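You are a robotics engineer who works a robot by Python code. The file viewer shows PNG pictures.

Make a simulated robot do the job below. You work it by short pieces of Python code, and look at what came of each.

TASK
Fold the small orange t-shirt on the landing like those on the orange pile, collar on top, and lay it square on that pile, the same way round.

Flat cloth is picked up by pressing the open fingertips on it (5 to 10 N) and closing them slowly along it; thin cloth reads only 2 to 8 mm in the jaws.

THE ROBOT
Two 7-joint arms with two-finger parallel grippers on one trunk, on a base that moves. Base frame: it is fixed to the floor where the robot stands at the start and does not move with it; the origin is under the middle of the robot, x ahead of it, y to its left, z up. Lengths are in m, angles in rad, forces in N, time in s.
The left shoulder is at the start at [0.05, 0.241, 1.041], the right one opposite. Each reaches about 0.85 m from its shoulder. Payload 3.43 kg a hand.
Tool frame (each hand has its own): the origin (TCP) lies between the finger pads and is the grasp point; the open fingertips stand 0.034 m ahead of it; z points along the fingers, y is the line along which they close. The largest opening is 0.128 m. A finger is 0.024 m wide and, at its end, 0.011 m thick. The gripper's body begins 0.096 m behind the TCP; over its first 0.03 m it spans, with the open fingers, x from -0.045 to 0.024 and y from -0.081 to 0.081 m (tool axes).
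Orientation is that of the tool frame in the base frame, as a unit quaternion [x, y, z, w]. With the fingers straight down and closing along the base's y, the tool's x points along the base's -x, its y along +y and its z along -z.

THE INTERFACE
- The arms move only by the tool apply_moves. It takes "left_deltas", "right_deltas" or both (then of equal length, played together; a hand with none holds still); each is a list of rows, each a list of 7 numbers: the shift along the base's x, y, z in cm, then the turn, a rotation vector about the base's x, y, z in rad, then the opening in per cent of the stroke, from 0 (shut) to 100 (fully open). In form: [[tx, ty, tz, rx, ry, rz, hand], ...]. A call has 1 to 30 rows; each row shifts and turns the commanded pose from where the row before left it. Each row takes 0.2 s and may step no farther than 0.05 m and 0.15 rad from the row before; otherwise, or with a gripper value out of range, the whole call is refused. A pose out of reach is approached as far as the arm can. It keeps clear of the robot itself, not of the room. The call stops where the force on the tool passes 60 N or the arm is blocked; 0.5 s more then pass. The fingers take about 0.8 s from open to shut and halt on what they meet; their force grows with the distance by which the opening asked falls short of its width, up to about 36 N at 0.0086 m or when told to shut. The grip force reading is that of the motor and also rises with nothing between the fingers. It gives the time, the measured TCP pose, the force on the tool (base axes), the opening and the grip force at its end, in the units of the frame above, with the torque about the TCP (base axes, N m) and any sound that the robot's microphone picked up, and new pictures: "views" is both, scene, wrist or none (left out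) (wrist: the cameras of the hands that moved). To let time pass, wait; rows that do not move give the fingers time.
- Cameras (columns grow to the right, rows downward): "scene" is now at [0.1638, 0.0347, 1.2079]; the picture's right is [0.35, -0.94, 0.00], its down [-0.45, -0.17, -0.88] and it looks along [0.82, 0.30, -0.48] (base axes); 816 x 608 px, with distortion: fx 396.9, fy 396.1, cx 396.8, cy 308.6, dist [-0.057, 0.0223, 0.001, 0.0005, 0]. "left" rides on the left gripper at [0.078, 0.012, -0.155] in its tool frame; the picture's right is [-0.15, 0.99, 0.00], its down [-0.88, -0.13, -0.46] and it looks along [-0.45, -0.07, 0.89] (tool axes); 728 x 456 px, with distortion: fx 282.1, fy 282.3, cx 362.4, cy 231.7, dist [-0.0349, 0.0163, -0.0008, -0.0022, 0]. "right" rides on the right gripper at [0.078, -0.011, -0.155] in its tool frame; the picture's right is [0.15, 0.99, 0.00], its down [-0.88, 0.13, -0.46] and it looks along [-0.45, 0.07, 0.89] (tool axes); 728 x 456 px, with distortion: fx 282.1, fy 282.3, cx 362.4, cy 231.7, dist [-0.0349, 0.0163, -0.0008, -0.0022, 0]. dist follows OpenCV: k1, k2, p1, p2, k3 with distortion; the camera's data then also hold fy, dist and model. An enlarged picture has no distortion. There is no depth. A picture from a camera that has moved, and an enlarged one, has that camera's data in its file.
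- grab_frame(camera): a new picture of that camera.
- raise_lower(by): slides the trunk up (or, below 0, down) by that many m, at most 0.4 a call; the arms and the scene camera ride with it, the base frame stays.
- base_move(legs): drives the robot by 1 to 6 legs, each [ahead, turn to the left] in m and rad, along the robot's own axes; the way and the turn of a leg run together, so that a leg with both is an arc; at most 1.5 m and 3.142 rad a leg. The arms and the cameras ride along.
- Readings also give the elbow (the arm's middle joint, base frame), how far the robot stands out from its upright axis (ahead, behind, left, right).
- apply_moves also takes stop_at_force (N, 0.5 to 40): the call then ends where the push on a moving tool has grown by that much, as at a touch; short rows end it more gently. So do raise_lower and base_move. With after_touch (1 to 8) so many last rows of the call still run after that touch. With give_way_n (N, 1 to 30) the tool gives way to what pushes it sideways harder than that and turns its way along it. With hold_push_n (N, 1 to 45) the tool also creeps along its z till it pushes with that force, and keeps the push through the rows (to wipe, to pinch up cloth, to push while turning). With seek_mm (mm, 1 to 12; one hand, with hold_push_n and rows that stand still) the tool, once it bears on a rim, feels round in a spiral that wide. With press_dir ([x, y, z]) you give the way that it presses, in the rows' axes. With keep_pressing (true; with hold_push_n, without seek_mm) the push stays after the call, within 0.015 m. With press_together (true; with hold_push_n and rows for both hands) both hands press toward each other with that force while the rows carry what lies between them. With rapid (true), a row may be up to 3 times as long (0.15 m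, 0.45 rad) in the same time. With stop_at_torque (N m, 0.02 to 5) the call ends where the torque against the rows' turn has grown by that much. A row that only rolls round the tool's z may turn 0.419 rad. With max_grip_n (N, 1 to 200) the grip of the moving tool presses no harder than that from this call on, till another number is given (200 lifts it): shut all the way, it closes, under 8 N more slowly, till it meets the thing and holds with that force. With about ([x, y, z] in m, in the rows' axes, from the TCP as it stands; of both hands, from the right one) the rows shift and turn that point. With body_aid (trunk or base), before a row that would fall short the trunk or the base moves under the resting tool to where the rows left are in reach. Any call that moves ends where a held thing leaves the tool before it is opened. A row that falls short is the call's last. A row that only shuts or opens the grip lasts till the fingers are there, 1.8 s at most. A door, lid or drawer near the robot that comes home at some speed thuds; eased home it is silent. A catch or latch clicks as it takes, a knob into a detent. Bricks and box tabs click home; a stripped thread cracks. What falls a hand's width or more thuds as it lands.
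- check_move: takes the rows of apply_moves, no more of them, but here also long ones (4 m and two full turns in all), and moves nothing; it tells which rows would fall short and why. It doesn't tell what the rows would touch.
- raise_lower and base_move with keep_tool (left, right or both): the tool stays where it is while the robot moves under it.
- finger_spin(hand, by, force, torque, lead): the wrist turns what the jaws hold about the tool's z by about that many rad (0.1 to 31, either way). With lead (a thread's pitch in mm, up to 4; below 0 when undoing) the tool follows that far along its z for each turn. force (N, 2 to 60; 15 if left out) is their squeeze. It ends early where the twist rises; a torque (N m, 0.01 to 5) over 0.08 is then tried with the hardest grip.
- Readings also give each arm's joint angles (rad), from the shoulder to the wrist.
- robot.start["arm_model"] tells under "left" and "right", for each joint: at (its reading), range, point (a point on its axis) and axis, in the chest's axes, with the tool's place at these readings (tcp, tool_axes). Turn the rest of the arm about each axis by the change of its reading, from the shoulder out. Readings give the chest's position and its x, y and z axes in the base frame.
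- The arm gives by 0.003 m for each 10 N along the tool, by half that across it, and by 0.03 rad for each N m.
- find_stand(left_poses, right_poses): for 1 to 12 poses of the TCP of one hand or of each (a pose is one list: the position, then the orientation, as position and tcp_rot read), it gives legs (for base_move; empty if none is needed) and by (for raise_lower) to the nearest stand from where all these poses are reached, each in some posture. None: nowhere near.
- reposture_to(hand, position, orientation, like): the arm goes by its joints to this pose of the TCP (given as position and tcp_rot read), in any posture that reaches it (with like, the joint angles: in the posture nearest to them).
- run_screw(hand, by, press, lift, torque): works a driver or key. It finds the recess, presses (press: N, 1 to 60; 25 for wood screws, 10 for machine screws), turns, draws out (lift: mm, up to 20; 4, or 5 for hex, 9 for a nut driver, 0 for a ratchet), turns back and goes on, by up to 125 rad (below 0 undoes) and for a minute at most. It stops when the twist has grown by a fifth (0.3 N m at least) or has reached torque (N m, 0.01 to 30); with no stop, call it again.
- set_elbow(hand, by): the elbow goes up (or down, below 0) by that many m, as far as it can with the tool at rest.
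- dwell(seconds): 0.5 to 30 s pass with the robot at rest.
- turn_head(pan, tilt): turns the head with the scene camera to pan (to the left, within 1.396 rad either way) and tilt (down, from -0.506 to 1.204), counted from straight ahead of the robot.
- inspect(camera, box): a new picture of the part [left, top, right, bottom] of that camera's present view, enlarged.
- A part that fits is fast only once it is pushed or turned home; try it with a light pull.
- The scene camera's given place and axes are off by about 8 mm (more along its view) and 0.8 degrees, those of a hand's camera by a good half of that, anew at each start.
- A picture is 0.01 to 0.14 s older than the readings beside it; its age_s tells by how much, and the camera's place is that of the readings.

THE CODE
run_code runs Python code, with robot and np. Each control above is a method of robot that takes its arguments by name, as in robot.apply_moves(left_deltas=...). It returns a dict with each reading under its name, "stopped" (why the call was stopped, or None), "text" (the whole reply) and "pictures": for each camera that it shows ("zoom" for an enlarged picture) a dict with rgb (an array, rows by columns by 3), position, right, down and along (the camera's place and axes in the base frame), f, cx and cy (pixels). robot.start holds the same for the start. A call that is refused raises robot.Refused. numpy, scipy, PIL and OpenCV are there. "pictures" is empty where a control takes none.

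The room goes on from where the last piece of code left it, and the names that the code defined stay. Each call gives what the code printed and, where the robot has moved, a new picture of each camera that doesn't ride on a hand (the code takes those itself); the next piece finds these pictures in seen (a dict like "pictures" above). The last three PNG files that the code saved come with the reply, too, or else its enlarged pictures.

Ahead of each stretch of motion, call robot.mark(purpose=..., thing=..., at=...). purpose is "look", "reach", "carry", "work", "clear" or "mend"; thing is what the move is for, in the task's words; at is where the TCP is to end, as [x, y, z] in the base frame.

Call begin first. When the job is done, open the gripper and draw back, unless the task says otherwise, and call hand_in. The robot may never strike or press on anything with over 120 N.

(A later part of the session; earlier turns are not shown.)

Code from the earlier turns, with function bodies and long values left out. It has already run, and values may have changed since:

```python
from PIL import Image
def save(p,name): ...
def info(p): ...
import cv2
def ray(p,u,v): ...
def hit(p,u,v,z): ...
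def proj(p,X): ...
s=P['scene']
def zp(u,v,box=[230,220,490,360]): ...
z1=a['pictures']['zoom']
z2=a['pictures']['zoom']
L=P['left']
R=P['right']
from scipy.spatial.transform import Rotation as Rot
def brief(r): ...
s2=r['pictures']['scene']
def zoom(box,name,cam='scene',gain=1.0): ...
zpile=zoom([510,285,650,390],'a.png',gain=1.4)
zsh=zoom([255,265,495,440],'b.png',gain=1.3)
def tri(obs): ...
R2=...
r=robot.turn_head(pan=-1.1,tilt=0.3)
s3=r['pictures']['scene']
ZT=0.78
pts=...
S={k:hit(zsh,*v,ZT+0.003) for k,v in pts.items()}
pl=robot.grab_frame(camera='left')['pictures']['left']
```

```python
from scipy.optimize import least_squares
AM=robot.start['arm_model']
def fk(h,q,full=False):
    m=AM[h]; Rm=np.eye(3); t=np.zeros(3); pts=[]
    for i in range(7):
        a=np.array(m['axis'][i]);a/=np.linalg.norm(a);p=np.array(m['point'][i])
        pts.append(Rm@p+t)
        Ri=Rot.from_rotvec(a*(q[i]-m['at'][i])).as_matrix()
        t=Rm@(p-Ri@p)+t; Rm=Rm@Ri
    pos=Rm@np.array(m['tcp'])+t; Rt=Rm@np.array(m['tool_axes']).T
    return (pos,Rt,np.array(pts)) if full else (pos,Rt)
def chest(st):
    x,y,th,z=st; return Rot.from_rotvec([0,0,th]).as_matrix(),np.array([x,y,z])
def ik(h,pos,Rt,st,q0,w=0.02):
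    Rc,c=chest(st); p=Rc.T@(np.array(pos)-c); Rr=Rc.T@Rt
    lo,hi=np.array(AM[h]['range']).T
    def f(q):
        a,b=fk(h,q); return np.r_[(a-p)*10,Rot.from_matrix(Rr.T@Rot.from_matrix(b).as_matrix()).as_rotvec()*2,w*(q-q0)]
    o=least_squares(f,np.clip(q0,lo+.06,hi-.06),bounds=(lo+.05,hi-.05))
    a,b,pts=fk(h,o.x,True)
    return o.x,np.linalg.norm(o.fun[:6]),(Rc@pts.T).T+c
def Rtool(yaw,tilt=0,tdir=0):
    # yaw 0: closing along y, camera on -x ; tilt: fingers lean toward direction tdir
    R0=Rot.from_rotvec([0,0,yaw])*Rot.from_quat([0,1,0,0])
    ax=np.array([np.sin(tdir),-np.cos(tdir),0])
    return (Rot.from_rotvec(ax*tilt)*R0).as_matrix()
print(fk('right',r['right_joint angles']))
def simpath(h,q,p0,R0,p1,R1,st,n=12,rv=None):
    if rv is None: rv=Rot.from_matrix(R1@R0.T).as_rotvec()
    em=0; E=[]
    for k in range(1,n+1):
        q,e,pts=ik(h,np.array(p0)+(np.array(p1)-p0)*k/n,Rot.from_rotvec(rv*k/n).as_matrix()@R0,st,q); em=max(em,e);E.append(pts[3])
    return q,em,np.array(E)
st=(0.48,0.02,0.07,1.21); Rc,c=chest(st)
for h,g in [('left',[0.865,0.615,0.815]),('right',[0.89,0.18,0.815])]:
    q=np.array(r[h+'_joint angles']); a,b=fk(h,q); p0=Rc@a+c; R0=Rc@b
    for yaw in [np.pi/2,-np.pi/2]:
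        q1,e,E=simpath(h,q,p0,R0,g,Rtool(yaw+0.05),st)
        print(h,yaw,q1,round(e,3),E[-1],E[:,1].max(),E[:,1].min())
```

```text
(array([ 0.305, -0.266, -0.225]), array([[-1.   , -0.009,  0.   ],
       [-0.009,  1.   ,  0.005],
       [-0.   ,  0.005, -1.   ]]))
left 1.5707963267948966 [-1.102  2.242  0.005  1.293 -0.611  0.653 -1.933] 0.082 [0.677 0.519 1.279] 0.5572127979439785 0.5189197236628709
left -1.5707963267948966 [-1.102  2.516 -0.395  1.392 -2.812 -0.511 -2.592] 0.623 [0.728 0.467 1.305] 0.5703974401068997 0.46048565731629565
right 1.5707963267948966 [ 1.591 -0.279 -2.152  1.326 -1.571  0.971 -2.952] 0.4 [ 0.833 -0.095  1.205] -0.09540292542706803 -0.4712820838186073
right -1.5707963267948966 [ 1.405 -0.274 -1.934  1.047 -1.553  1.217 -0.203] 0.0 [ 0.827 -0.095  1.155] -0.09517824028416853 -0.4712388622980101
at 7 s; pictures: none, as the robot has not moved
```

```python
rng=np.random.default_rng(0)
def sols(h,pos,Rt,st,n=40):
    lo,hi=np.array(AM[h]['range']).T; out=[]
    for i in range(n):
        q0=rng.uniform(lo+.1,hi-.1); q,e,pts=ik(h,pos,Rt,st,q0,w=0.001)
        if e<0.01: out.append((min((q-lo).min(),(hi-q).min()),q,pts[3]))
    return sorted(out,key=lambda a:-a[0])
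st=(0.48,0.02,0.07,1.21)
for h,g,yaw in [('left',[0.865,0.615,0.815],np.pi/2),('left',[0.865,0.615,0.815],-np.pi/2),('right',[0.89,0.18,0.815],-np.pi/2),('right',[0.89,0.18,0.815],np.pi/2),('left',[0.99,0.2,0.82],np.pi),('right',[0.84,0.2,0.82],0)]:
    print(h,g,round(yaw,2))
    for m,q,el in sols(h,g,Rtool(yaw+0.05),st,25)[:4]: print('   ',round(m,2),q,el)
for h,g,yaw in [('left',[1.255,0.0,0.87],-np.pi/2),('left',[1.255,0.0,0.87],np.pi/2),('right',[1.275,-0.15,0.87],np.pi/2),('right',[1.275,-0.15,0.87],-np.pi/2)]:
  for zt in [1.21,1.1]:
    print(h,g,round(yaw,2),zt)
    for m,q,el in sols(h,g,Rtool(yaw+0.1,0.85,0.1),(0.49,-0.0,0.0,zt),15)[:3]: print('   ',round(m,2),q,el)
```

```text
left [0.865, 0.615, 0.815] 1.57
    0.85 [ 1.279  1.274 -1.72   1.227 -1.504  1.139 -1.646] [0.597 0.561 1.176]
    0.8 [ 1.057  1.273 -1.413  1.227 -1.598  1.206 -1.644] [0.59  0.561 1.159]
    0.75 [ 0.903  1.261 -1.197  1.227 -1.665  1.255 -1.647] [0.585 0.559 1.146]
    0.71 [ 0.792  1.244 -1.036  1.227 -1.718  1.294 -1.652] [0.582 0.558 1.136]
left [0.865, 0.615, 0.815] -1.57
    0.86 [ 1.239  1.275 -1.664  1.227 -1.521  1.151  1.497] [0.595 0.561 1.172]
    0.78 [ 0.999  1.27  -1.332  1.227 -1.622  1.224  1.496] [0.588 0.56  1.154]
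    0.53 [1.45  0.127 1.962 1.227 1.559 1.177 0.176] [0.81  0.343 1.166]
    0.48 [1.231 0.074 1.655 1.227 1.874 1.407 0.211] [0.799 0.327 1.106]
right [0.89, 0.18, 0.815] -1.57
    0.16 [ 1.068 -0.238 -1.425  1.047 -2.125  1.544 -0.295] [ 0.801 -0.107  1.07 ]
    0.08 [ 1.518 -0.326 -2.113  1.047  1.806 -1.095  2.921] [ 0.825 -0.082  1.184]
    0.07 [ 1.531 -0.334 -2.135  1.047 -1.308  1.08  -0.225] [ 0.824 -0.08   1.188]
    0.05 [ 1.555 -0.349 -2.175  1.047  1.886 -1.053  2.908] [ 0.823 -0.076  1.194]
right [0.89, 0.18, 0.815] 1.57
    0.17 [ 1.189 -0.232 -1.607  1.046  1.221 -1.434 -0.242] [ 0.815 -0.107  1.099]
    0.16 [ 1.033 -0.244 -1.373  1.046  0.958 -1.573 -0.314] [ 0.796 -0.105  1.062]
    0.15 [ 0.996 -0.253 -1.317  1.046 -2.249  1.603  2.804] [ 0.79  -0.103  1.054]
    0.15 [ 1.345 -0.255 -1.841  1.046  1.482 -1.28  -0.207] [ 0.826 -0.1    1.139]
left [0.99, 0.2, 0.82] 3.14
    0.56 [ 1.52   0.404 -2.009  1.327  1.639 -1.115 -2.243] [0.796 0.389 1.187]
    0.47 [ 1.066  0.431 -1.261  1.327 -2.032  1.537  0.812] [0.761 0.394 1.075]
    0.42 [ 1.008  0.411 -1.164  1.327  1.038 -1.588 -2.357] [0.756 0.388 1.061]
    0.37 [ 1.626  0.345 -2.198  1.327 -1.344  0.999  0.878] [0.803 0.374 1.215]
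right [0.84, 0.2, 0.82] 0
    0.13 [ 1.137 -0.268 -1.586  1.158  1.147 -1.497  1.465] [ 0.805 -0.097  1.086]
    0.13 [ 1.162 -0.269 -1.617  1.158  1.183 -1.475  1.475] [ 0.808 -0.097  1.092]
    0.11 [ 1.311 -0.289 -1.804  1.158 -1.741  1.331 -1.625] [ 0.819 -0.091  1.131]
    0.06 [ 1.468 -0.341 -2.003  1.158 -1.499  1.168 -1.616] [ 0.821 -0.077  1.172]
left [1.255, 0.0, 0.87] -1.57 1.21
left [1.255, 0.0, 0.87] -1.57 1.1
    0.19 [ 1.449 -0.209 -1.627  0.48   0.807 -0.924 -0.481] [0.837 0.157 1.062]
    0.17 [ 1.553 -0.236 -2.048  0.48   1.201 -0.832 -0.405] [0.837 0.151 1.086]
    0.14 [ 1.271 -0.264 -0.893  0.48   0.147 -1.011 -0.683] [0.826 0.145 1.025]
left [1.255, 0.0, 0.87] 1.57 1.21
left [1.255, 0.0, 0.87] 1.57 1.1
    0.19 [ 1.414 -0.209 -1.493  0.48  -2.456  0.948 -0.513] [0.836 0.157 1.055]
    0.19 [ 1.496 -0.215 -1.812  0.481  0.978 -0.887  2.7  ] [0.838 0.156 1.073]
    0.18 [ 1.526 -0.225 -1.932  0.48  -2.05   0.86  -0.422] [0.837 0.154 1.079]
right [1.275, -0.15, 0.87] 1.57 1.21
    0.56 [ 1.365  0.162 -1.949  0.625 -2.024  0.436  2.437] [ 0.841 -0.273  1.14 ]
    0.54 [ 1.092  0.139 -1.02   0.626  0.549 -0.646 -1.07 ] [ 0.819 -0.267  1.077]
    0.52 [ 1.393  0.15  -2.047  0.626  1.183 -0.408 -0.674] [ 0.843 -0.27   1.146]
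right [1.275, -0.15, 0.87] 1.57 1.1
    0.71 [ 1.465  0.305 -1.631  0.887  0.994 -0.726 -0.801] [ 0.84  -0.315  1.067]
    0.41 [ 1.257  0.267 -1.131  0.886 -2.451  0.883  2.147] [ 0.832 -0.305  1.014]
    0.39 [ 1.019 -0.008 -0.293  0.887  0.132 -1.035 -1.413] [ 0.814 -0.233  0.954]
right [1.275, -0.15, 0.87] -1.57 1.21
    0.58 [ 1.224  0.183 -1.478  0.627  0.823 -0.556  2.266] [ 0.831 -0.278  1.107]
    0.57 [ 1.155  0.168 -1.247  0.627  0.685 -0.605  2.171] [ 0.825 -0.274  1.091]
    0.54 [ 1.387  0.153 -2.025  0.626 -1.975  0.414 -0.679] [ 0.842 -0.271  1.145]
right [1.275, -0.15, 0.87] -1.57 1.1
    0.7 [ 1.53   0.297 -1.786  0.887 -2.053  0.67  -0.749] [ 0.842 -0.313  1.083]
    0.67 [ 1.263  0.271 -1.149  0.887  0.701 -0.879  2.155] [ 0.832 -0.306  1.016]
    0.62 [ 1.173  0.218 -0.907  0.887  0.549 -0.94   2.047] [ 0.827 -0.293  0.993]
at 7 s; pictures: none, as the robot has not moved
```

```python
st=(0.466,0.06,0.25,1.21); Rc,c=chest(st)
qL=np.array(r['left_joint angles']); qR=np.array(r['right_joint angles'])
for h,g,yaw in [('left',[0.865,0.615,0.815],np.pi/2),('right',[0.89,0.18,0.815],-np.pi/2),('right',[0.89,0.18,0.815],np.pi/2)]:
    print(h,g,round(yaw,2))
    for m,q,el in sols(h,g,Rtool(yaw+0.05),st,25)[:4]: print('   ',round(m,2),q,el)
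q1,e,pts=ik('left',[0.85,0.59,0.93],Rtool(np.pi/2+0.05),st,np.array([1.5,1.1,-1.9,1.2,-1.4,1.1,-1.6]))
print(q1,e)
for t in np.linspace(0,1,9):
    a,b,pts=fk('left',qL+(q1-qL)*t,True); print(Rc@a+c,'z',Rc@b[:,2],'elbow',Rc@pts[3]+c,'wrist',Rc@pts[5]+c)
a,b=fk('right',qR)
print(simpath('right',qR,Rc@a+c,Rc@b,[0.89,0.18,0.9],Rtool(-np.pi/2+0.05),st))
```

```text
left [0.865, 0.615, 0.815] 1.57
    0.81 [ 1.338  0.925 -1.732  1.124 -1.548  1.197 -1.565] [0.587 0.583 1.16 ]
    0.76 [ 1.26   0.929 -1.594  1.124 -1.623  1.246 -1.565] [0.582 0.582 1.148]
    0.75 [ 1.24   0.929 -1.558  1.124 -1.642  1.258 -1.566] [0.581 0.582 1.145]
    0.73 [ 1.394  0.917 -1.832  1.124 -1.492  1.162 -1.566] [0.59  0.583 1.169]
right [0.89, 0.18, 0.815] -1.57
    0.54 [ 1.329  0.136 -1.767  1.405 -1.777  1.311 -0.05 ] [ 0.87  -0.109  1.132]
    0.53 [ 1.349  0.131 -1.794  1.405 -1.754  1.29  -0.046] [ 0.871 -0.107  1.137]
    0.52 [ 1.381  0.123 -1.838  1.405 -1.717  1.257 -0.04 ] [ 0.873 -0.105  1.146]
    0.36 [ 0.968  0.118 -1.278  1.405 -2.197  1.65  -0.2  ] [ 0.829 -0.114  1.039]
right [0.89, 0.18, 0.815] 1.57
    0.54 [ 1.167  0.15  -1.548  1.405  1.183 -1.469 -0.1  ] [ 0.857 -0.116  1.089]
    0.46 [ 1.544  0.059 -2.065  1.405  1.629 -1.078 -0.033] [ 0.875 -0.085  1.192]
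    0.07 [ 0.946  0.111 -1.247  1.404 -2.225  1.669  2.927] [ 0.825 -0.113  1.034]
    0.05 [ 0.445 -0.35  -0.43   1.405 -0.11  -1.953 -0.873] [ 0.682 -0.016  0.958]
[ 1.697  1.051 -1.897  1.421 -1.475  1.367 -1.421] 0.0001304300564936102
[0.719 0.421 1.082] z [ 0.001 -0.001 -1.   ] elbow [0.464 0.571 1.372] wrist [0.719 0.421 1.318]
[0.724 0.487 1.085] z [ 0.091 -0.053 -0.994] elbow [0.415 0.584 1.343] wrist [0.703 0.5   1.32 ]
[0.723 0.537 1.068] z [ 0.162 -0.123 -0.979] elbow [0.385 0.594 1.303] wrist [0.685 0.566 1.299]
[0.726 0.565 1.035] z [ 0.204 -0.202 -0.958] elbow [0.378 0.603 1.257] wrist [0.678 0.613 1.261]
[0.741 0.571 0.994] z [ 0.209 -0.273 -0.939] elbow [0.392 0.61  1.217] wrist [0.692 0.636 1.216]
[0.766 0.564 0.956] z [ 0.176 -0.311 -0.934] elbow [0.425 0.615 1.189] wrist [0.724 0.637 1.177]
[0.795 0.555 0.929] z [ 0.115 -0.291 -0.95 ] elbow [0.468 0.615 1.18 ] wrist [0.768 0.624 1.153]
[0.824 0.56  0.917] z [ 0.049 -0.19  -0.981] elbow [0.515 0.61  1.192] wrist [0.812 0.605 1.149]
[0.85 0.59 0.93] z [-0. -0. -1.] elbow [0.555 0.6   1.225] wrist [0.85  0.59  1.166]
(array([ 1.68 ,  0.121, -1.945,  1.515, -1.434,  1.22 , -0.022]), np.float64(9.252220251669166e-05), array([[ 0.778, -0.389,  1.263],
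       [ 0.802, -0.364,  1.269],
       [ 0.822, -0.338,  1.273],
       [ 0.838, -0.311,  1.274],
       [ 0.852, -0.285,  1.273],
       [ 0.863, -0.258,  1.271],
       [ 0.871, -0.231,  1.267],
       [ 0.877, -0.205,  1.263],
       [ 0.881, -0.179,  1.258],
       [ 0.882, -0.154,  1.251],
       [ 0.881, -0.128,  1.244],
       [ 0.878, -0.103,  1.237]]))
at 7 s; pictures: none, as the robot has not moved
```

```python
robot.mark(purpose='reach',thing='the small orange t-shirt',at=[0.72,0.40,1.08])
robot.turn_head(pan=0.2,tilt=0.85)
r=robot.base_move(legs=[[0.03,0.08],[0.33,-0.02],[0.10,0.2]]); print(r['text']); s4=r['pictures']['scene']; print(info(s4))
```

```text
time_s: 13.0
left_position: [0.7029, 0.4029, 1.0836]
left_tcp_rot: [-0.131, 0.991, -0.001, 0.0]
left_wrist_force: [-0.5, 1.0, 0.6]
left_wrist_torque: [-0.16, -0.3, 0.07]
left_opening: 0.1279
left_grip_force: 0.0
left_joint angles: [-0.337, 2.147, 0.541, 2.218, -1.051, 1.356, -2.297]
left_elbow: [0.446, 0.55, 1.374]
right_position: [0.8168, -0.1388, 0.9868]
right_tcp_rot: [-0.134, 0.991, 0.002, -0.001]
right_wrist_force: [-0.6, 0.8, 0.6]
right_wrist_torque: [-0.24, -0.22, -0.04]
right_opening: 0.1279
right_grip_force: 0.0
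right_joint angles: [2.025, 1.239, -2.016, 2.407, -1.482, 1.452, -2.019]
right_elbow: [0.743, -0.43, 1.256]
trunk travel left (down, up): [-0.383, 0.018]
robot x, y, heading: [0.453, 0.0422, 0.263]
stands out: [0.38, 0.28, 0.57, 0.59]
chest position: [0.4536, 0.04, 1.2116]
chest axes: [[0.9662, 0.2579, -0.0008], [-0.2579, 0.9662, -0.0003], [0.0007, 0.0005, 1.0]]
head pan, tilt: [0.199, 0.848]
stops so far: 1
{'position': [0.5976, 0.096, 1.3464], 'right': [0.4441, -0.896, 0.0002], 'down': [-0.6727, -0.3336, -0.6605], 'along': [0.5918, 0.2932, -0.7508], 'f': 396.9, 'cx': 396.8, 'cy': 308.6, 'fy': 396.1, 'dist': [-0.057, 0.0223, 0.001, 0.0005, 0.0], 'model': 'radial', 'age_s': 0.03}
at 13 s; pictures: scene
```

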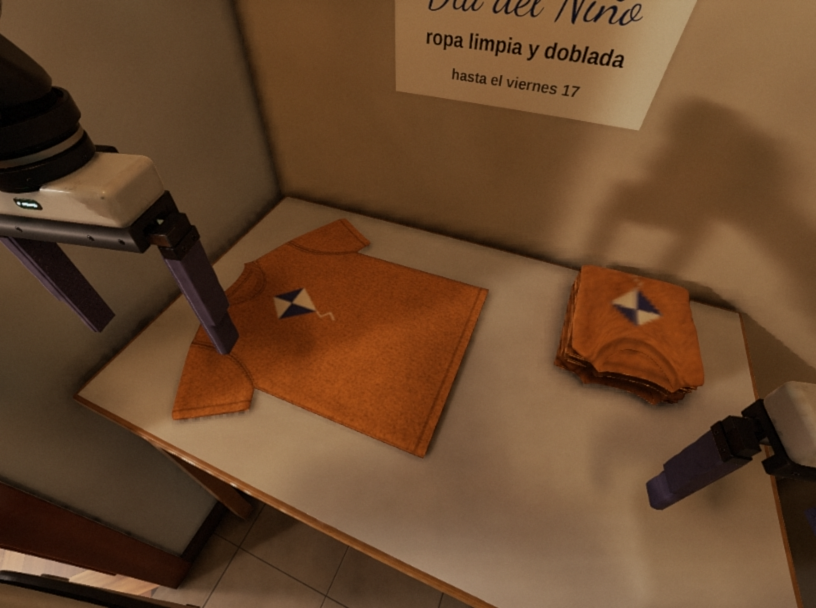

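```python
zs4=zoom([150,200,510,470],'a.png',gain=1.3)
zp4=zoom([530,250,740,410],'b.png',gain=1.4)
L4=robot.grab_frame(camera='left')['pictures']['left'];R4=robot.grab_frame(camera='right')['pictures']['right']
Image.fromarray(np.vstack([L4['rgb'],R4['rgb']]).astype('uint8')).save('c.png')
print(info(zs4),info(zp4),info(L4),info(R4))
```

```text
{'position': [0.5976, 0.096, 1.3464], 'right': [0.4441, -0.896, 0.0002], 'down': [-0.6727, -0.3336, -0.6605], 'along': [0.5918, 0.2932, -0.7508], 'f': 866.7, 'cx': 559.5, 'cy': 243.7, 'age_s': 0.03} {'position': [0.5976, 0.096, 1.3464], 'right': [0.4441, -0.896, 0.0002], 'down': [-0.6727, -0.3336, -0.6605], 'along': [0.5918, 0.2932, -0.7508], 'f': 1453.1, 'cx': -485.5, 'cy': 222.9, 'age_s': 0.03} {'position': [0.6246, 0.3945, 1.2382], 'right': [-0.1151, 0.9933, -0.0008], 'down': [0.884, 0.1029, 0.4559], 'along': [0.453, 0.0517, -0.89], 'f': 282.1, 'cx': 362.4, 'cy': 231.7, 'fy': 282.3, 'dist': [-0.0349, 0.0163, -0.0008, -0.0022, 0.0], 'model': 'radial', 'age_s': 0.02} {'position': [0.7465, -0.1711, 1.1425], 'right': [-0.403, 0.9152, 0.0045], 'down': [0.8155, 0.3568, 0.4556], 'along': [0.4153, 0.1873, -0.8902], 'f': 282.1, 'cx': 362.4, 'cy': 231.7, 'fy': 282.3, 'dist': [-0.0349, 0.0163, -0.0008, -0.0022, 0.0], 'model': 'radial', 'age_s': 0.015}
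at 13 s; pictures: a.png, b.png, c.png
```

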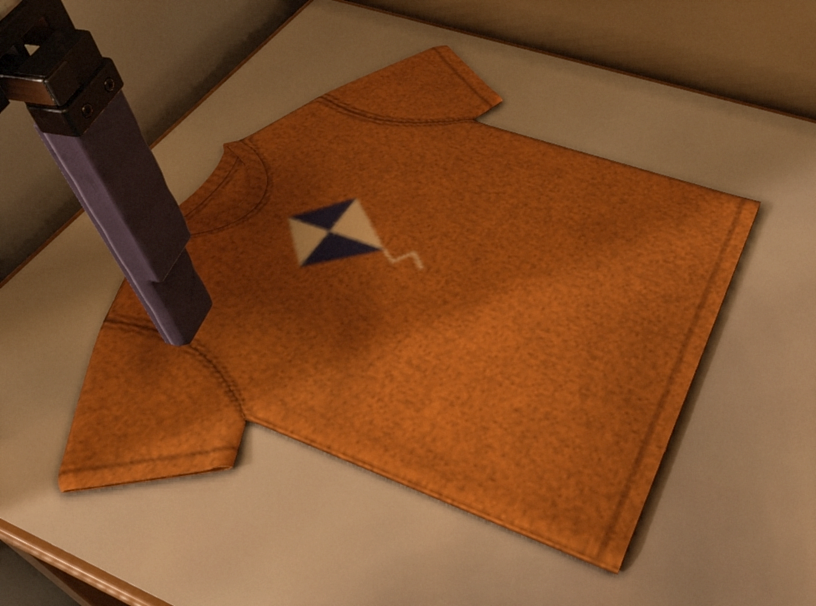

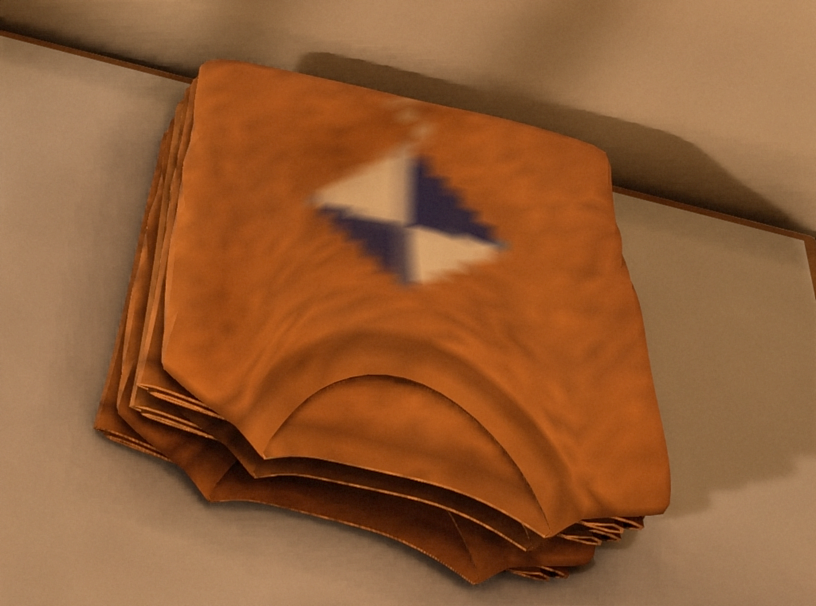

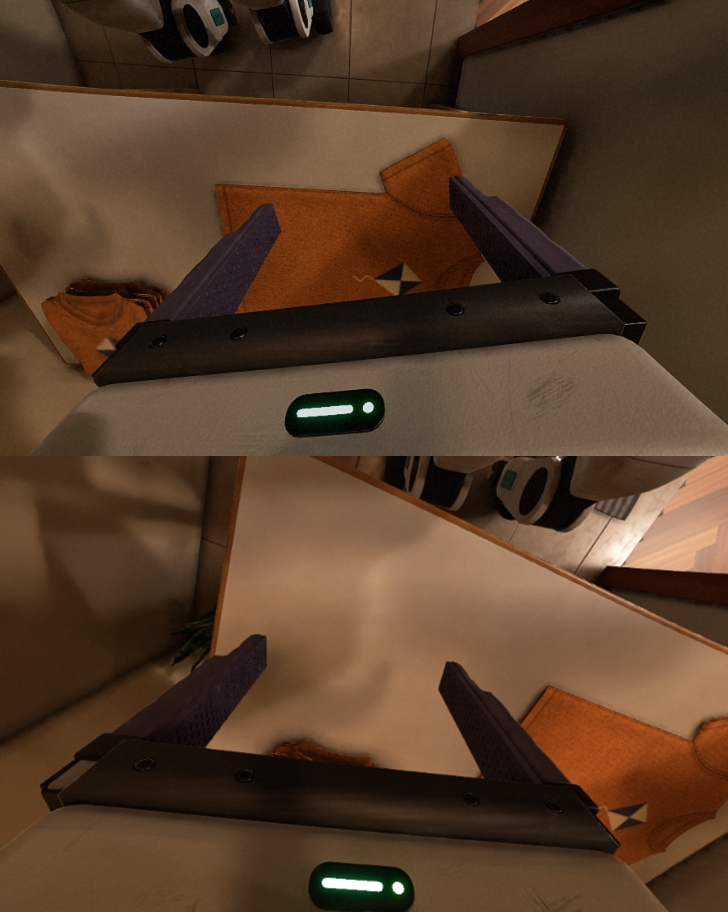

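```python
zl4=zoom([190,100,590,340],'a.png',cam='left',gain=1.5)
zr4=zoom([500,200,728,420],'b.png',cam='right',gain=1.2)
zl4p=zoom([20,250,200,380],'c.png',cam='left',gain=1.5)
```

```text
at 13 s; pictures: a.png, b.png, c.png
```

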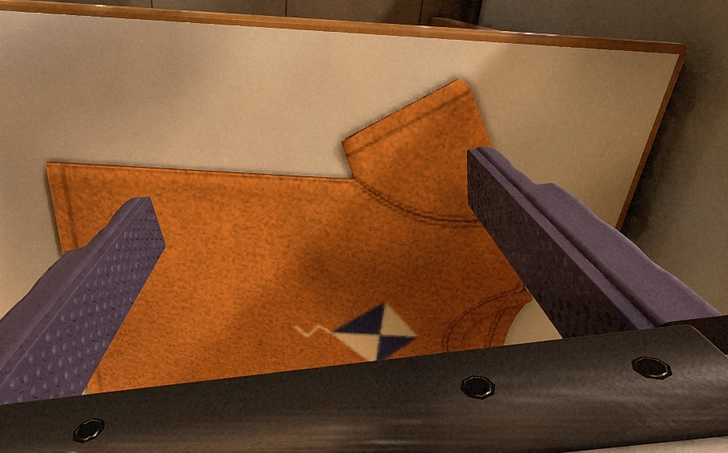

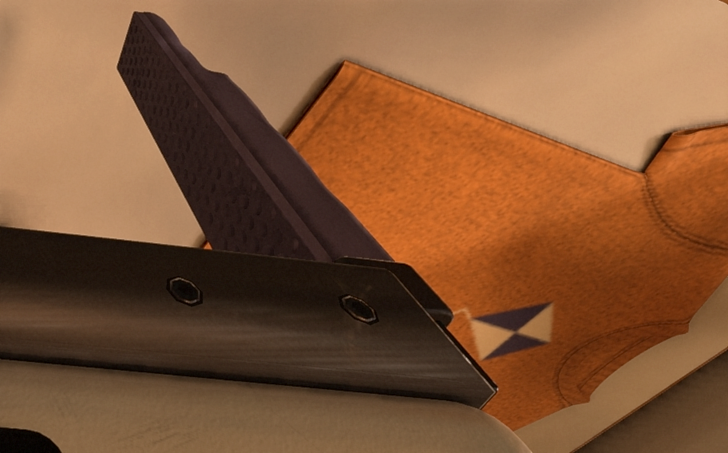

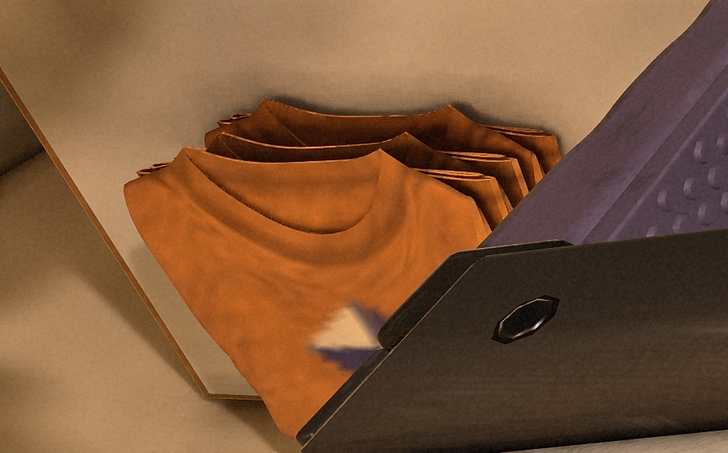

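```python
OBS=[]
def add(cam,p,d):
    for k,v in d.items(): OBS.append((cam,p,k,v))
add('scene',zs4,dict(hemN=(620,571),hemF=(760,203),pitN=(247,418),slvNb=(232,467),slvNt=(59,490),pitF=(478,120),slvFb=(503,101),slvFt=(444,45),neckF=(224,144),kc=(329,231),ktip=(383,250),kN=(302,266),ktop=(289,217),kF=(357,198),shN=(104,318),shF=(318,98)))
add('left',zl4,dict(hemN=(47,162),slvNt=(463,78),slvNb=(342,143),pitN=(354,179),kc=(381,334),ktip=(331,332),kN=(385,302),ktop=(418,335),neckN=(532,298)))
add('right',zr4,dict(hemN=(344,61),pitN=(644,173),slvNb=(671,133),kc=(516,331),kN=(553,302),ktop=(551,342),kF=(482,360),neckN=(688,332),neckF=(588,402)))
add('scene',zsh,dict(neckN=(79,259),neckF=(151,189),shN=(61,333),shF=(247,146),slvFt=(374,97),slvFb=(446,138),pitF=(421,156),hemF=(737,202),hemN=(657,485),pitN=(238,400),slvNb=(236,437),ktip=(349,261),kc=(287,249)))
add('scene',zp4,dict(p_nL=(267,457),p_nR=(548,536),p_sR=(668,512),p_sL=(163,368),p_fL=(201,64),p_fR=(607,154),p_kc=(411,225),p_bnL=(208,500),p_bnR=(477,584)))
add('left',zl4p,dict(p_nL=(381,149),p_nR=(186,147),p_sR=(125,186),p_sL=(472,198),p_bnL=(451,105),p_bnR=(267,99)))
add('scene',zpile,dict(p_nL=(231,375),p_nR=(501,408),p_sR=(604,378),p_sL=(121,312),p_fL=(117,97),p_fR=(507,132),p_kc=(334,203),p_bnL=(196,449),p_bnR=(459,488)))
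CAL={c:np.zeros(6) for c in ['scene','left','right']}
def corr(p,cam,d=None):
    d=CAL[cam] if d is None else d
    M=np.array([p['right'],p['down'],p['along']],float).T
    M2=M@Rot.from_rotvec(d[3:]).as_matrix()
    q=dict(p); q['position']=np.array(p['position'])+M@d[:3]; q['right'],q['down'],q['along']=M2.T; return q
def bundle(OBS,flat,zfix=None):
    names=sorted({o[2] for o in OBS}); X0=[]
    for n in names:
        o=[o for o in OBS if o[2]==n][0]; X0.append(hit(o[1],*o[3],0.8))
    def f(x):
        cal={c:x[6*i:6*i+6] for i,c in enumerate(['scene','left','right'])}; z=x[18]; od=x[19:22]; X=dict(zip(names,x[22:].reshape(-1,3))); res=[]
        for cam,p,k,v in OBS:
            q=corr(p,cam,cal[cam]); Xk=X[k]
            if p['position'][0]<0.3: Xk=Rot.from_rotvec([0,0,od[2]]).apply(Xk)+[od[0],od[1],0]
            res+=list((proj(q,Xk)[0]-v)/p['f']/0.002)
        for c in cal:
            sg=1 if c=='scene' else .55
            res+=list(cal[c][:3]/(0.006*sg))+list(cal[c][3:]/(0.01*sg))
        res+=list(od/[.005,.005,.005])
        for n in names:
            if flat(n): res.append((X[n][2]-z)/0.0015)
        if zfix is not None: res.append((z-zfix)/0.001)
        return np.array(res)
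    o=least_squares(f,np.r_[np.zeros(18),0.78,0,0,0,np.ravel(X0)])
    x=o.x; print('cost',o.cost,'z',x[18],'odo',x[19:22])
    return {c:x[6*i:6*i+6] for i,c in enumerate(['scene','left','right'])},dict(zip(names,x[22:].reshape(-1,3)))
CAL,X=bundle(OBS,lambda n: not n.startswith('p_'))
np.set_printoptions(precision=4,suppress=True)
print(CAL)
for k in X: print(k,X[k])
```

```text
cost 10.624933759938505 z 0.7764689683331971 odo [ 0.002  0.    -0.   ]
{'scene': array([ 0.0002,  0.0025,  0.0016, -0.0016, -0.0046,  0.0065]), 'left': array([-0.0008,  0.0015, -0.0015, -0.0043, -0.0051,  0.0022]), 'right': array([ 0.0009, -0.0002,  0.0009,  0.001 ,  0.0033, -0.0011])}
hemF [1.1643 0.1774 0.7765]
hemN [0.8022 0.1579 0.7766]
kF [1.0095 0.5106 0.7769]
kN [0.9217 0.5062 0.777 ]
kc [0.9655 0.5094 0.7762]
ktip [0.968  0.4531 0.7768]
ktop [0.9625 0.5516 0.7767]
neckF [1.0159 0.6701 0.7756]
neckN [0.8996 0.6648 0.7756]
p_bnL [ 1.0246 -0.0285  0.7819]
p_bnR [ 1.0323 -0.1353  0.7822]
p_fL [1.248  0.0272 0.8332]
p_fR [ 1.2552 -0.1545  0.8422]
p_kc [ 1.1816 -0.0788  0.8288]
p_nL [ 1.0249 -0.0375  0.8227]
p_nR [ 1.034  -0.1421  0.8246]
p_sL [1.0477 0.0104 0.8297]
p_sR [ 1.0639 -0.1828  0.828 ]
pitF [1.152  0.4656 0.7762]
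pitN [0.7851 0.4515 0.7762]
shF [1.111  0.6286 0.7767]
shN [0.8072 0.6162 0.7767]
slvFb [1.1891 0.4568 0.7765]
slvFt [1.2445 0.5591 0.7766]
slvNb [0.7501 0.4349 0.7768]
slvNt [0.6821 0.5328 0.7765]
at 13 s; pictures: none, as the robot has not moved
```

```python
ZT=0.7755
hm=(X['hemF']+X['hemN'])/2; nm=(X['neckF']+X['neckN'])/2
ev=(nm-hm); ev[2]=0; ev/=np.linalg.norm(ev); eu=np.array([ev[1],-ev[0],0]); AS=np.arctan2(eu[1],eu[0])
def sh(u,v,z): p=hm+u*eu+v*ev; p[2]=z; return p
for k in X:
    if not k.startswith('p_'): print(k,round((X[k]-hm)@eu,3),round((X[k]-hm)@ev,3),end=' | ')
print(AS)
last=r
def pose(h): return np.array(last[h+'_position']),Rot.from_quat(last[h+'_tcp_rot']).as_matrix()
def mkrows(h,poses):
    p,Rm=pose(h); rows=[]
    for p1,R1,o in poses:
        rows.append(list(map(float,np.r_[(np.array(p1)-p)*100,Rot.from_matrix(R1@Rm.T).as_rotvec(),o]))); p,Rm=np.array(p1),R1
    return rows
def ease(t): return 0.5*t+0.5*(3*t*t-2*t**3)
def line(h,p1,R1,o1,n,o0=None,start=None,e=ease):
    p0,R0=pose(h) if start is None else start
    if o0 is None: o0=o1
    rv=Rot.from_matrix(R1@R0.T).as_rotvec()
    return [(p0+(np.array(p1)-p0)*e(k/n),Rot.from_rotvec(rv*e(k/n)).as_matrix()@R0,o0+(o1-o0)*k/n) for k in range(1,n+1)]
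def go(L=None,R=None,check=False,**kw):
    global last
    a={}
    if L is not None: a['left_deltas']=mkrows('left',L)
    if R is not None: a['right_deltas']=mkrows('right',R)
    if check: 
        t=robot.check_move(**a)['text']; print(t); return t
    last=robot.apply_moves(**a,**kw); show(last); return last
def show(r):
    print('t',r['time_s'],'stopped',r['stopped'])
    for h in ['left','right']:
        print(h,r[h+'_position'],'F',r[h+'_wrist_force'],'open',r[h+'_opening'],'grip',r[h+'_grip_force'],'elbow',r[h+'_elbow'],'q',r[h+'_joint angles'])
    for l in r['text'].split('\n'):
        if not any(l.startswith(k) for k in ['left_','right_','time_s','trunk','chest','head','stands','robot x']): print('  >',l)
UC=-0.095
gL=sh(UC,0.452,ZT+0.034); gR=sh(UC,0.018,ZT+0.034); RL=Rtool(np.pi/2+AS); RR=Rtool(-np.pi/2+AS)
print(gL,gR)
st=(*last['robot x, y, heading'],1.2116); Rc,c=chest(st)
qL=np.array(last['left_joint angles'])
hL=gL+[0,-0.01,0.09]
q1,e,pts=ik('left',hL,RL,st,np.array([1.7,1.0,-1.95,1.3,-1.4,1.2,-1.45])); print(q1,e)
for t in np.linspace(0,1,9):
    a,b,pts=fk('left',qL+(q1-qL)*t,True); print(Rc@a+c,'elbow',Rc@pts[3]+c,'wrist',Rc@pts[5]+c)
go(R=line('right',gR+[0,0,0.08],RR,41,16,100),check=True)
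```

```text
hemF 0.181 0.001 | hemN -0.181 -0.001 | kF 0.044 0.341 | kN -0.044 0.341 | kc -0.0 0.342 | ktip -0.001 0.286 | ktop -0.001 0.385 | neckF 0.058 0.5 | neckN -0.058 0.501 | pitF 0.184 0.289 | pitN -0.183 0.294 | shF 0.151 0.454 | shN -0.153 0.457 | slvFb 0.22 0.278 | slvFt 0.281 0.378 | slvNb -0.219 0.279 | slvNt -0.282 0.38 | 0.05096632831199562
[0.8653 0.6142 0.8095] [0.8874 0.1807 0.8095]
[ 1.6412  0.8986 -1.9721  1.1315 -1.3775  1.2784 -1.5874] 0.0001490170077339335
[0.7018 0.4056 1.0838] elbow [0.4448 0.5532 1.3735] wrist [0.7014 0.406  1.3198]
[0.7126 0.4778 1.0853] elbow [0.3955 0.5677 1.3399] wrist [0.6873 0.4981 1.319 ]
[0.714  0.5336 1.0626] elbow [0.3677 0.5794 1.293 ] wrist [0.6683 0.5756 1.2903]
[0.7202 0.5641 1.019 ] elbow [0.3648 0.5883 1.2424] wrist [0.6628 0.628  1.2388]
[0.7385 0.5693 0.9665] elbow [0.3862 0.594  1.1985] wrist [0.6807 0.6518 1.18  ]
[0.7668 0.5587 0.9185] elbow [0.427  0.5957 1.1701] wrist [0.7199 0.6507 1.1307]
[0.7992 0.5495 0.8849] elbow [0.4789 0.5923 1.1632] wrist [0.7706 0.6344 1.1032]
[0.8322 0.5606 0.8743] elbow [0.5327 0.5824 1.1799] wrist [0.8217 0.6154 1.1036]
[0.8653 0.6042 0.8995] elbow [0.5789 0.5652 1.2184] wrist [0.8653 0.6042 1.1355]
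every row is in reach
at 13 s; pictures: scene
```

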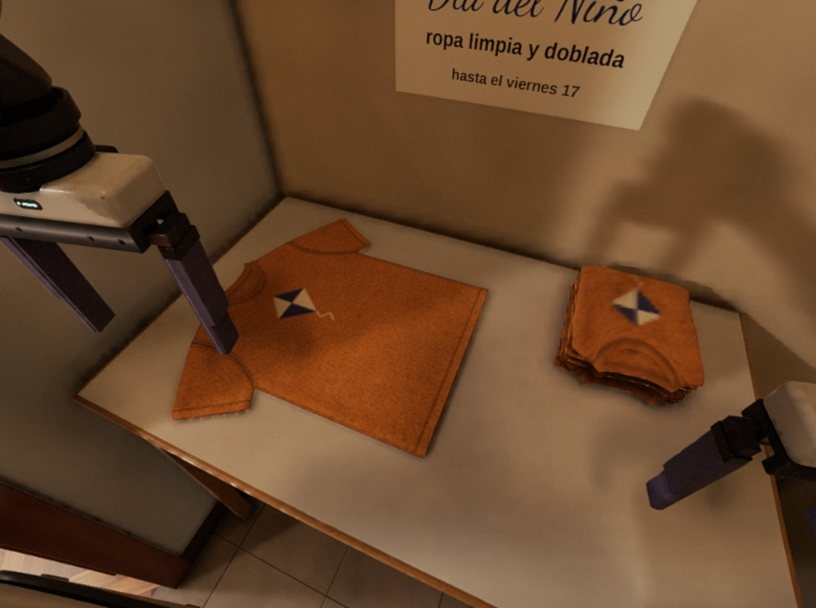

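```python
hL=np.array([0.83,0.50,0.98])
q1,e,pts=ik('left',hL,RL,st,np.array([1.85,1.0,-2.0,1.6,-1.3,1.3,-1.3])); print(q1,e)
ym=0
for t in np.linspace(0,1,17):
    a,b,pts=fk('left',qL+(q1-qL)*t,True); w=(Rc@pts.T).T+c; ym=max(ym,w[:,1].max())
    if round(t*16)%2==0: print(Rc@a+c,'elbow',w[3],'wrist',w[5])
print(ym)
```

```text
[ 1.9199  0.9951 -2.0362  1.6417 -1.3928  1.3918 -1.1962] 5.9010225205954965e-05
[0.7018 0.4056 1.0838] elbow [0.4448 0.5532 1.3735] wrist [0.7014 0.406  1.3198]
[0.6996 0.4651 1.0858] elbow [0.3918 0.5651 1.3441] wrist [0.6792 0.4801 1.3204]
[0.6965 0.5015 1.0693] elbow [0.3611 0.5757 1.3   ] wrist [0.6594 0.538  1.2995]
[0.7042 0.5128 1.0401] elbow [0.3567 0.585  1.2522] wrist [0.657  0.5732 1.2633]
[0.7251 0.503  1.0084] elbow [0.3772 0.5926 1.2125] wrist [0.6775 0.5837 1.225 ]
[0.7539 0.482  0.9826] elbow [0.4163 0.5972 1.1905] wrist [0.7159 0.5722 1.1974]
[0.7832 0.4644 0.9666] elbow [0.4643 0.5971 1.1922] wrist [0.7607 0.5466 1.1867]
[0.809  0.4664 0.9632] elbow [0.5101 0.5903 1.2186] wrist [0.8009 0.5184 1.1932]
[0.83 0.5  0.98] elbow [0.5433 0.5755 1.266 ] wrist [0.83  0.5   1.216]
0.6040594273846713
at 13 s; pictures: none, as the robot has not moved
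```

```python
robot.mark(purpose='reach',thing='the small orange t-shirt, near shoulder and hem',at=gL.tolist())
last=robot.reposture_to(hand='left',position=hL.tolist(),orientation=Rot.from_matrix(RL).as_quat().tolist(),like=q1.tolist()); show(last)
if last['stopped'] is None:
    Lp=line('left',gL+[0,0,0.035],RL,41,16,100); Rp=line('right',gR+[0,0,0.035],RR,41,16,100)
    go(L=Lp,R=Rp,check=True)
    go(L=Lp,R=Rp,views='wrist')
    L5=last['pictures']['left'];R5=last['pictures']['right']
    def overlay(p,cam,pts,name=None,gain=1.3,sc=1):
        im=np.clip(255*(np.asarray(p['rgb'])/255.*gain)**0.85,0,255).astype('uint8').copy()
        if sc!=1: im=cv2.resize(im,None,fx=sc,fy=sc,interpolation=cv2.INTER_CUBIC)
        if len(pts):
          for u,v in proj(corr(p,cam),pts):
            if abs(u)<5000 and abs(v)<5000: cv2.circle(im,(int(round(u*sc)),int(round(v*sc))),2,(0,255,0),-1)
        if name: Image.fromarray(im).save(name)
        return im
    mk=[X[k] for k in X if not k.startswith('p_')]+[gL-[0,0,.034],gR-[0,0,.034]]
    overlay(L5,'left',mk,'a.png',sc=1.4);overlay(R5,'right',mk,'b.png',sc=1.4)
```

```text
t 17.7 stopped None
left [0.8305, 0.5006, 0.9804] F [-0.9, -1.3, -0.7] open 0.1279 grip 0.0 elbow [0.542, 0.575, 1.259] q [1.883, 1.012, -1.981, 1.634, -1.41, 1.417, -1.206]
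right [0.8169, -0.139, 0.9869] F [-0.6, 0.8, 0.9] open 0.1279 grip 0.2 elbow [0.744, -0.43, 1.255] q [2.028, 1.239, -2.018, 2.407, -1.478, 1.454, -2.021]
  > stops so far: 1
every row is in reach
t 21.4 stopped None
left [0.8647, 0.6139, 0.8444] F [-1.7, -2.2, -0.1] open 0.0528 grip 0.1 elbow [0.592, 0.555, 1.191] q [1.51, 0.852, -1.969, 1.007, -1.361, 1.18, -1.658]
right [0.8872, 0.1807, 0.8447] F [-0.3, -0.3, 1.5] open 0.0528 grip 0.0 elbow [0.8629, -0.098, 1.191] q [1.525, 0.052, -1.946, 1.346, -1.532, 1.19, -0.063]
  > left joints allow a turn about the tool's z of: [1.222, -4.712]
  > right joints allow a turn about the tool's z of: [3.142, -2.793]
  > stops so far: 1
at 21 s; pictures: scene, a.png, b.png
```

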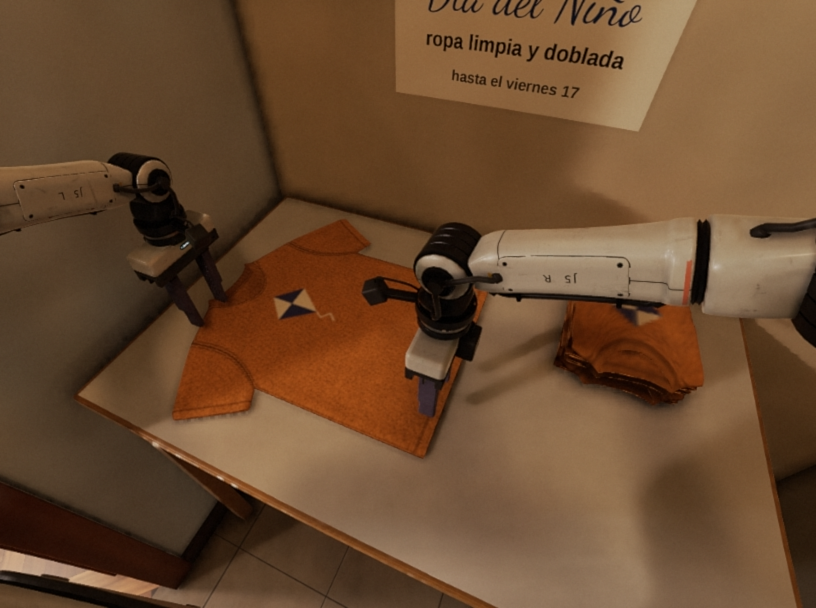

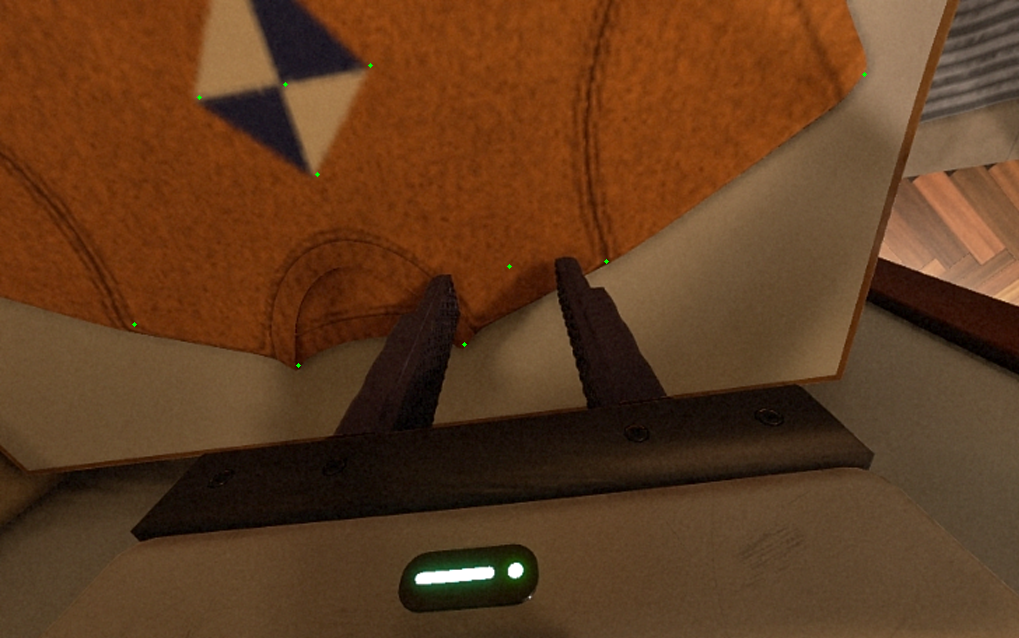

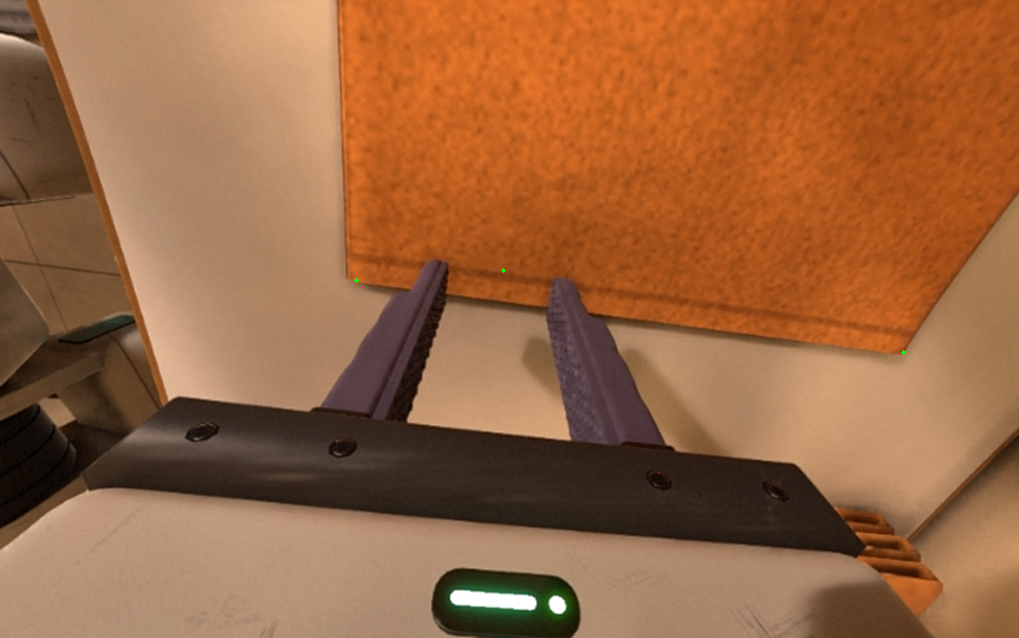

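```python
robot.mark(purpose='reach',thing='the small orange t-shirt, near shoulder and hem',at=gL.tolist())
gR=gR+[-0.002,0,0]
go(L=line('left',gL+[0,0,0.006],RL,41,4),R=line('right',gR+[0,0,0.006],RR,41,4))
rows=[[0,0,0,0,0,0,41]]*6
last=robot.apply_moves(left_deltas=rows,right_deltas=rows,hold_push_n=7,keep_pressing=True); show(last)
```

```text
t 22.7 stopped None
left [0.8656, 0.6143, 0.8164] F [-2.6, 1.0, 5.5] open 0.0528 grip 0.0 elbow [0.6, 0.549, 1.176] q [1.442, 0.817, -1.96, 0.942, -1.351, 1.131, -1.684]
right [0.8859, 0.1812, 0.8167] F [-0.3, 0.1, 5.0] open 0.0528 grip 0.1 elbow [0.859, -0.092, 1.173] q [1.468, 0.03, -1.97, 1.29, -1.555, 1.159, -0.082]
  > left joints allow a turn about the tool's z of: [1.222, -4.712]
  > right joints allow a turn about the tool's z of: [3.142, -2.793]
  > stops so far: 1
t 24.1 stopped None
left [0.8656, 0.6143, 0.8164] F [-2.8, 1.1, 5.4] open 0.0528 grip 0.0 elbow [0.6, 0.549, 1.176] q [1.44, 0.815, -1.958, 0.941, -1.351, 1.131, -1.686]
right [0.8859, 0.1812, 0.8166] F [-0.6, -0.1, 6.8] open 0.0528 grip 0.1 elbow [0.859, -0.092, 1.173] q [1.468, 0.03, -1.97, 1.29, -1.555, 1.159, -0.082]
  > left joints allow a turn about the tool's z of: [1.222, -4.712]
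  > right joints allow a turn about the tool's z of: [2.967, -2.793]
  > stops so far: 1
at 24 s; pictures: scene
```

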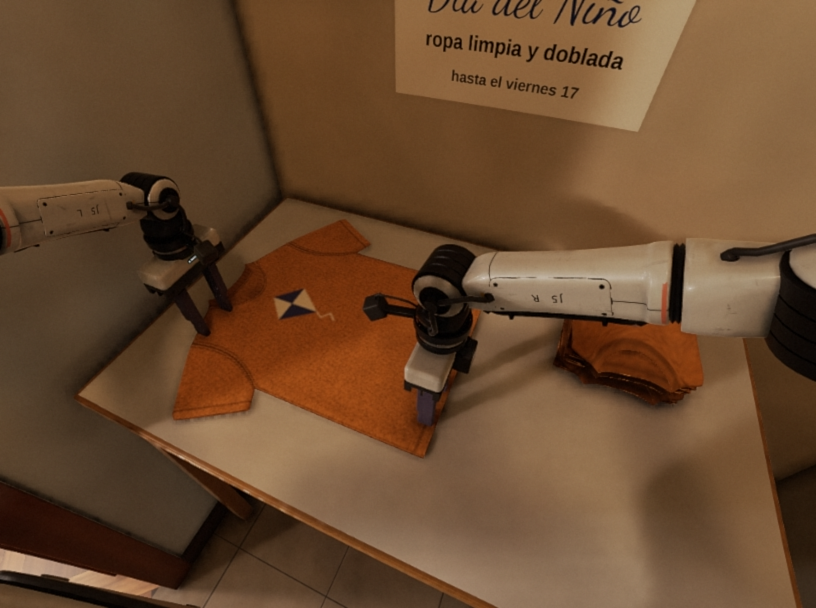

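```python
ZT=0.780
robot.mark(purpose='work',thing='pinch the small orange t-shirt',at=[0.8656,0.6143,0.8164])
rows=[[0,0,0,0,0,0,float(o)] for o in list(np.linspace(41,0,11)[1:])+[0,0]]
last=robot.apply_moves(left_deltas=rows,right_deltas=rows,hold_push_n=7,views='wrist'); show(last)
overlay(last['pictures']['left'],'left',[],'a.png',sc=1.4);overlay(last['pictures']['right'],'right',[],'b.png',sc=1.4)
z=zoom([150,200,510,470],'c.png',gain=1.3)
```

```text
t 33.5 stopped None
left [0.8664, 0.6138, 0.8163] F [-2.0, 0.9, 7.9] open 0.006 grip 3.7 elbow [0.599, 0.549, 1.175] q [1.436, 0.82, -1.95, 0.944, -1.353, 1.127, -1.691]
right [0.8857, 0.1813, 0.8167] F [0.7, 1.2, 6.2] open 0.006 grip 4.9 elbow [0.86, -0.093, 1.173] q [1.47, 0.035, -1.97, 1.304, -1.567, 1.15, -0.075]
  > left joints allow a turn about the tool's z of: [1.222, -4.712]
  > right joints allow a turn about the tool's z of: [2.967, -2.793]
  > stops so far: 1
at 34 s; pictures: scene, a.png, b.png, c.png
```

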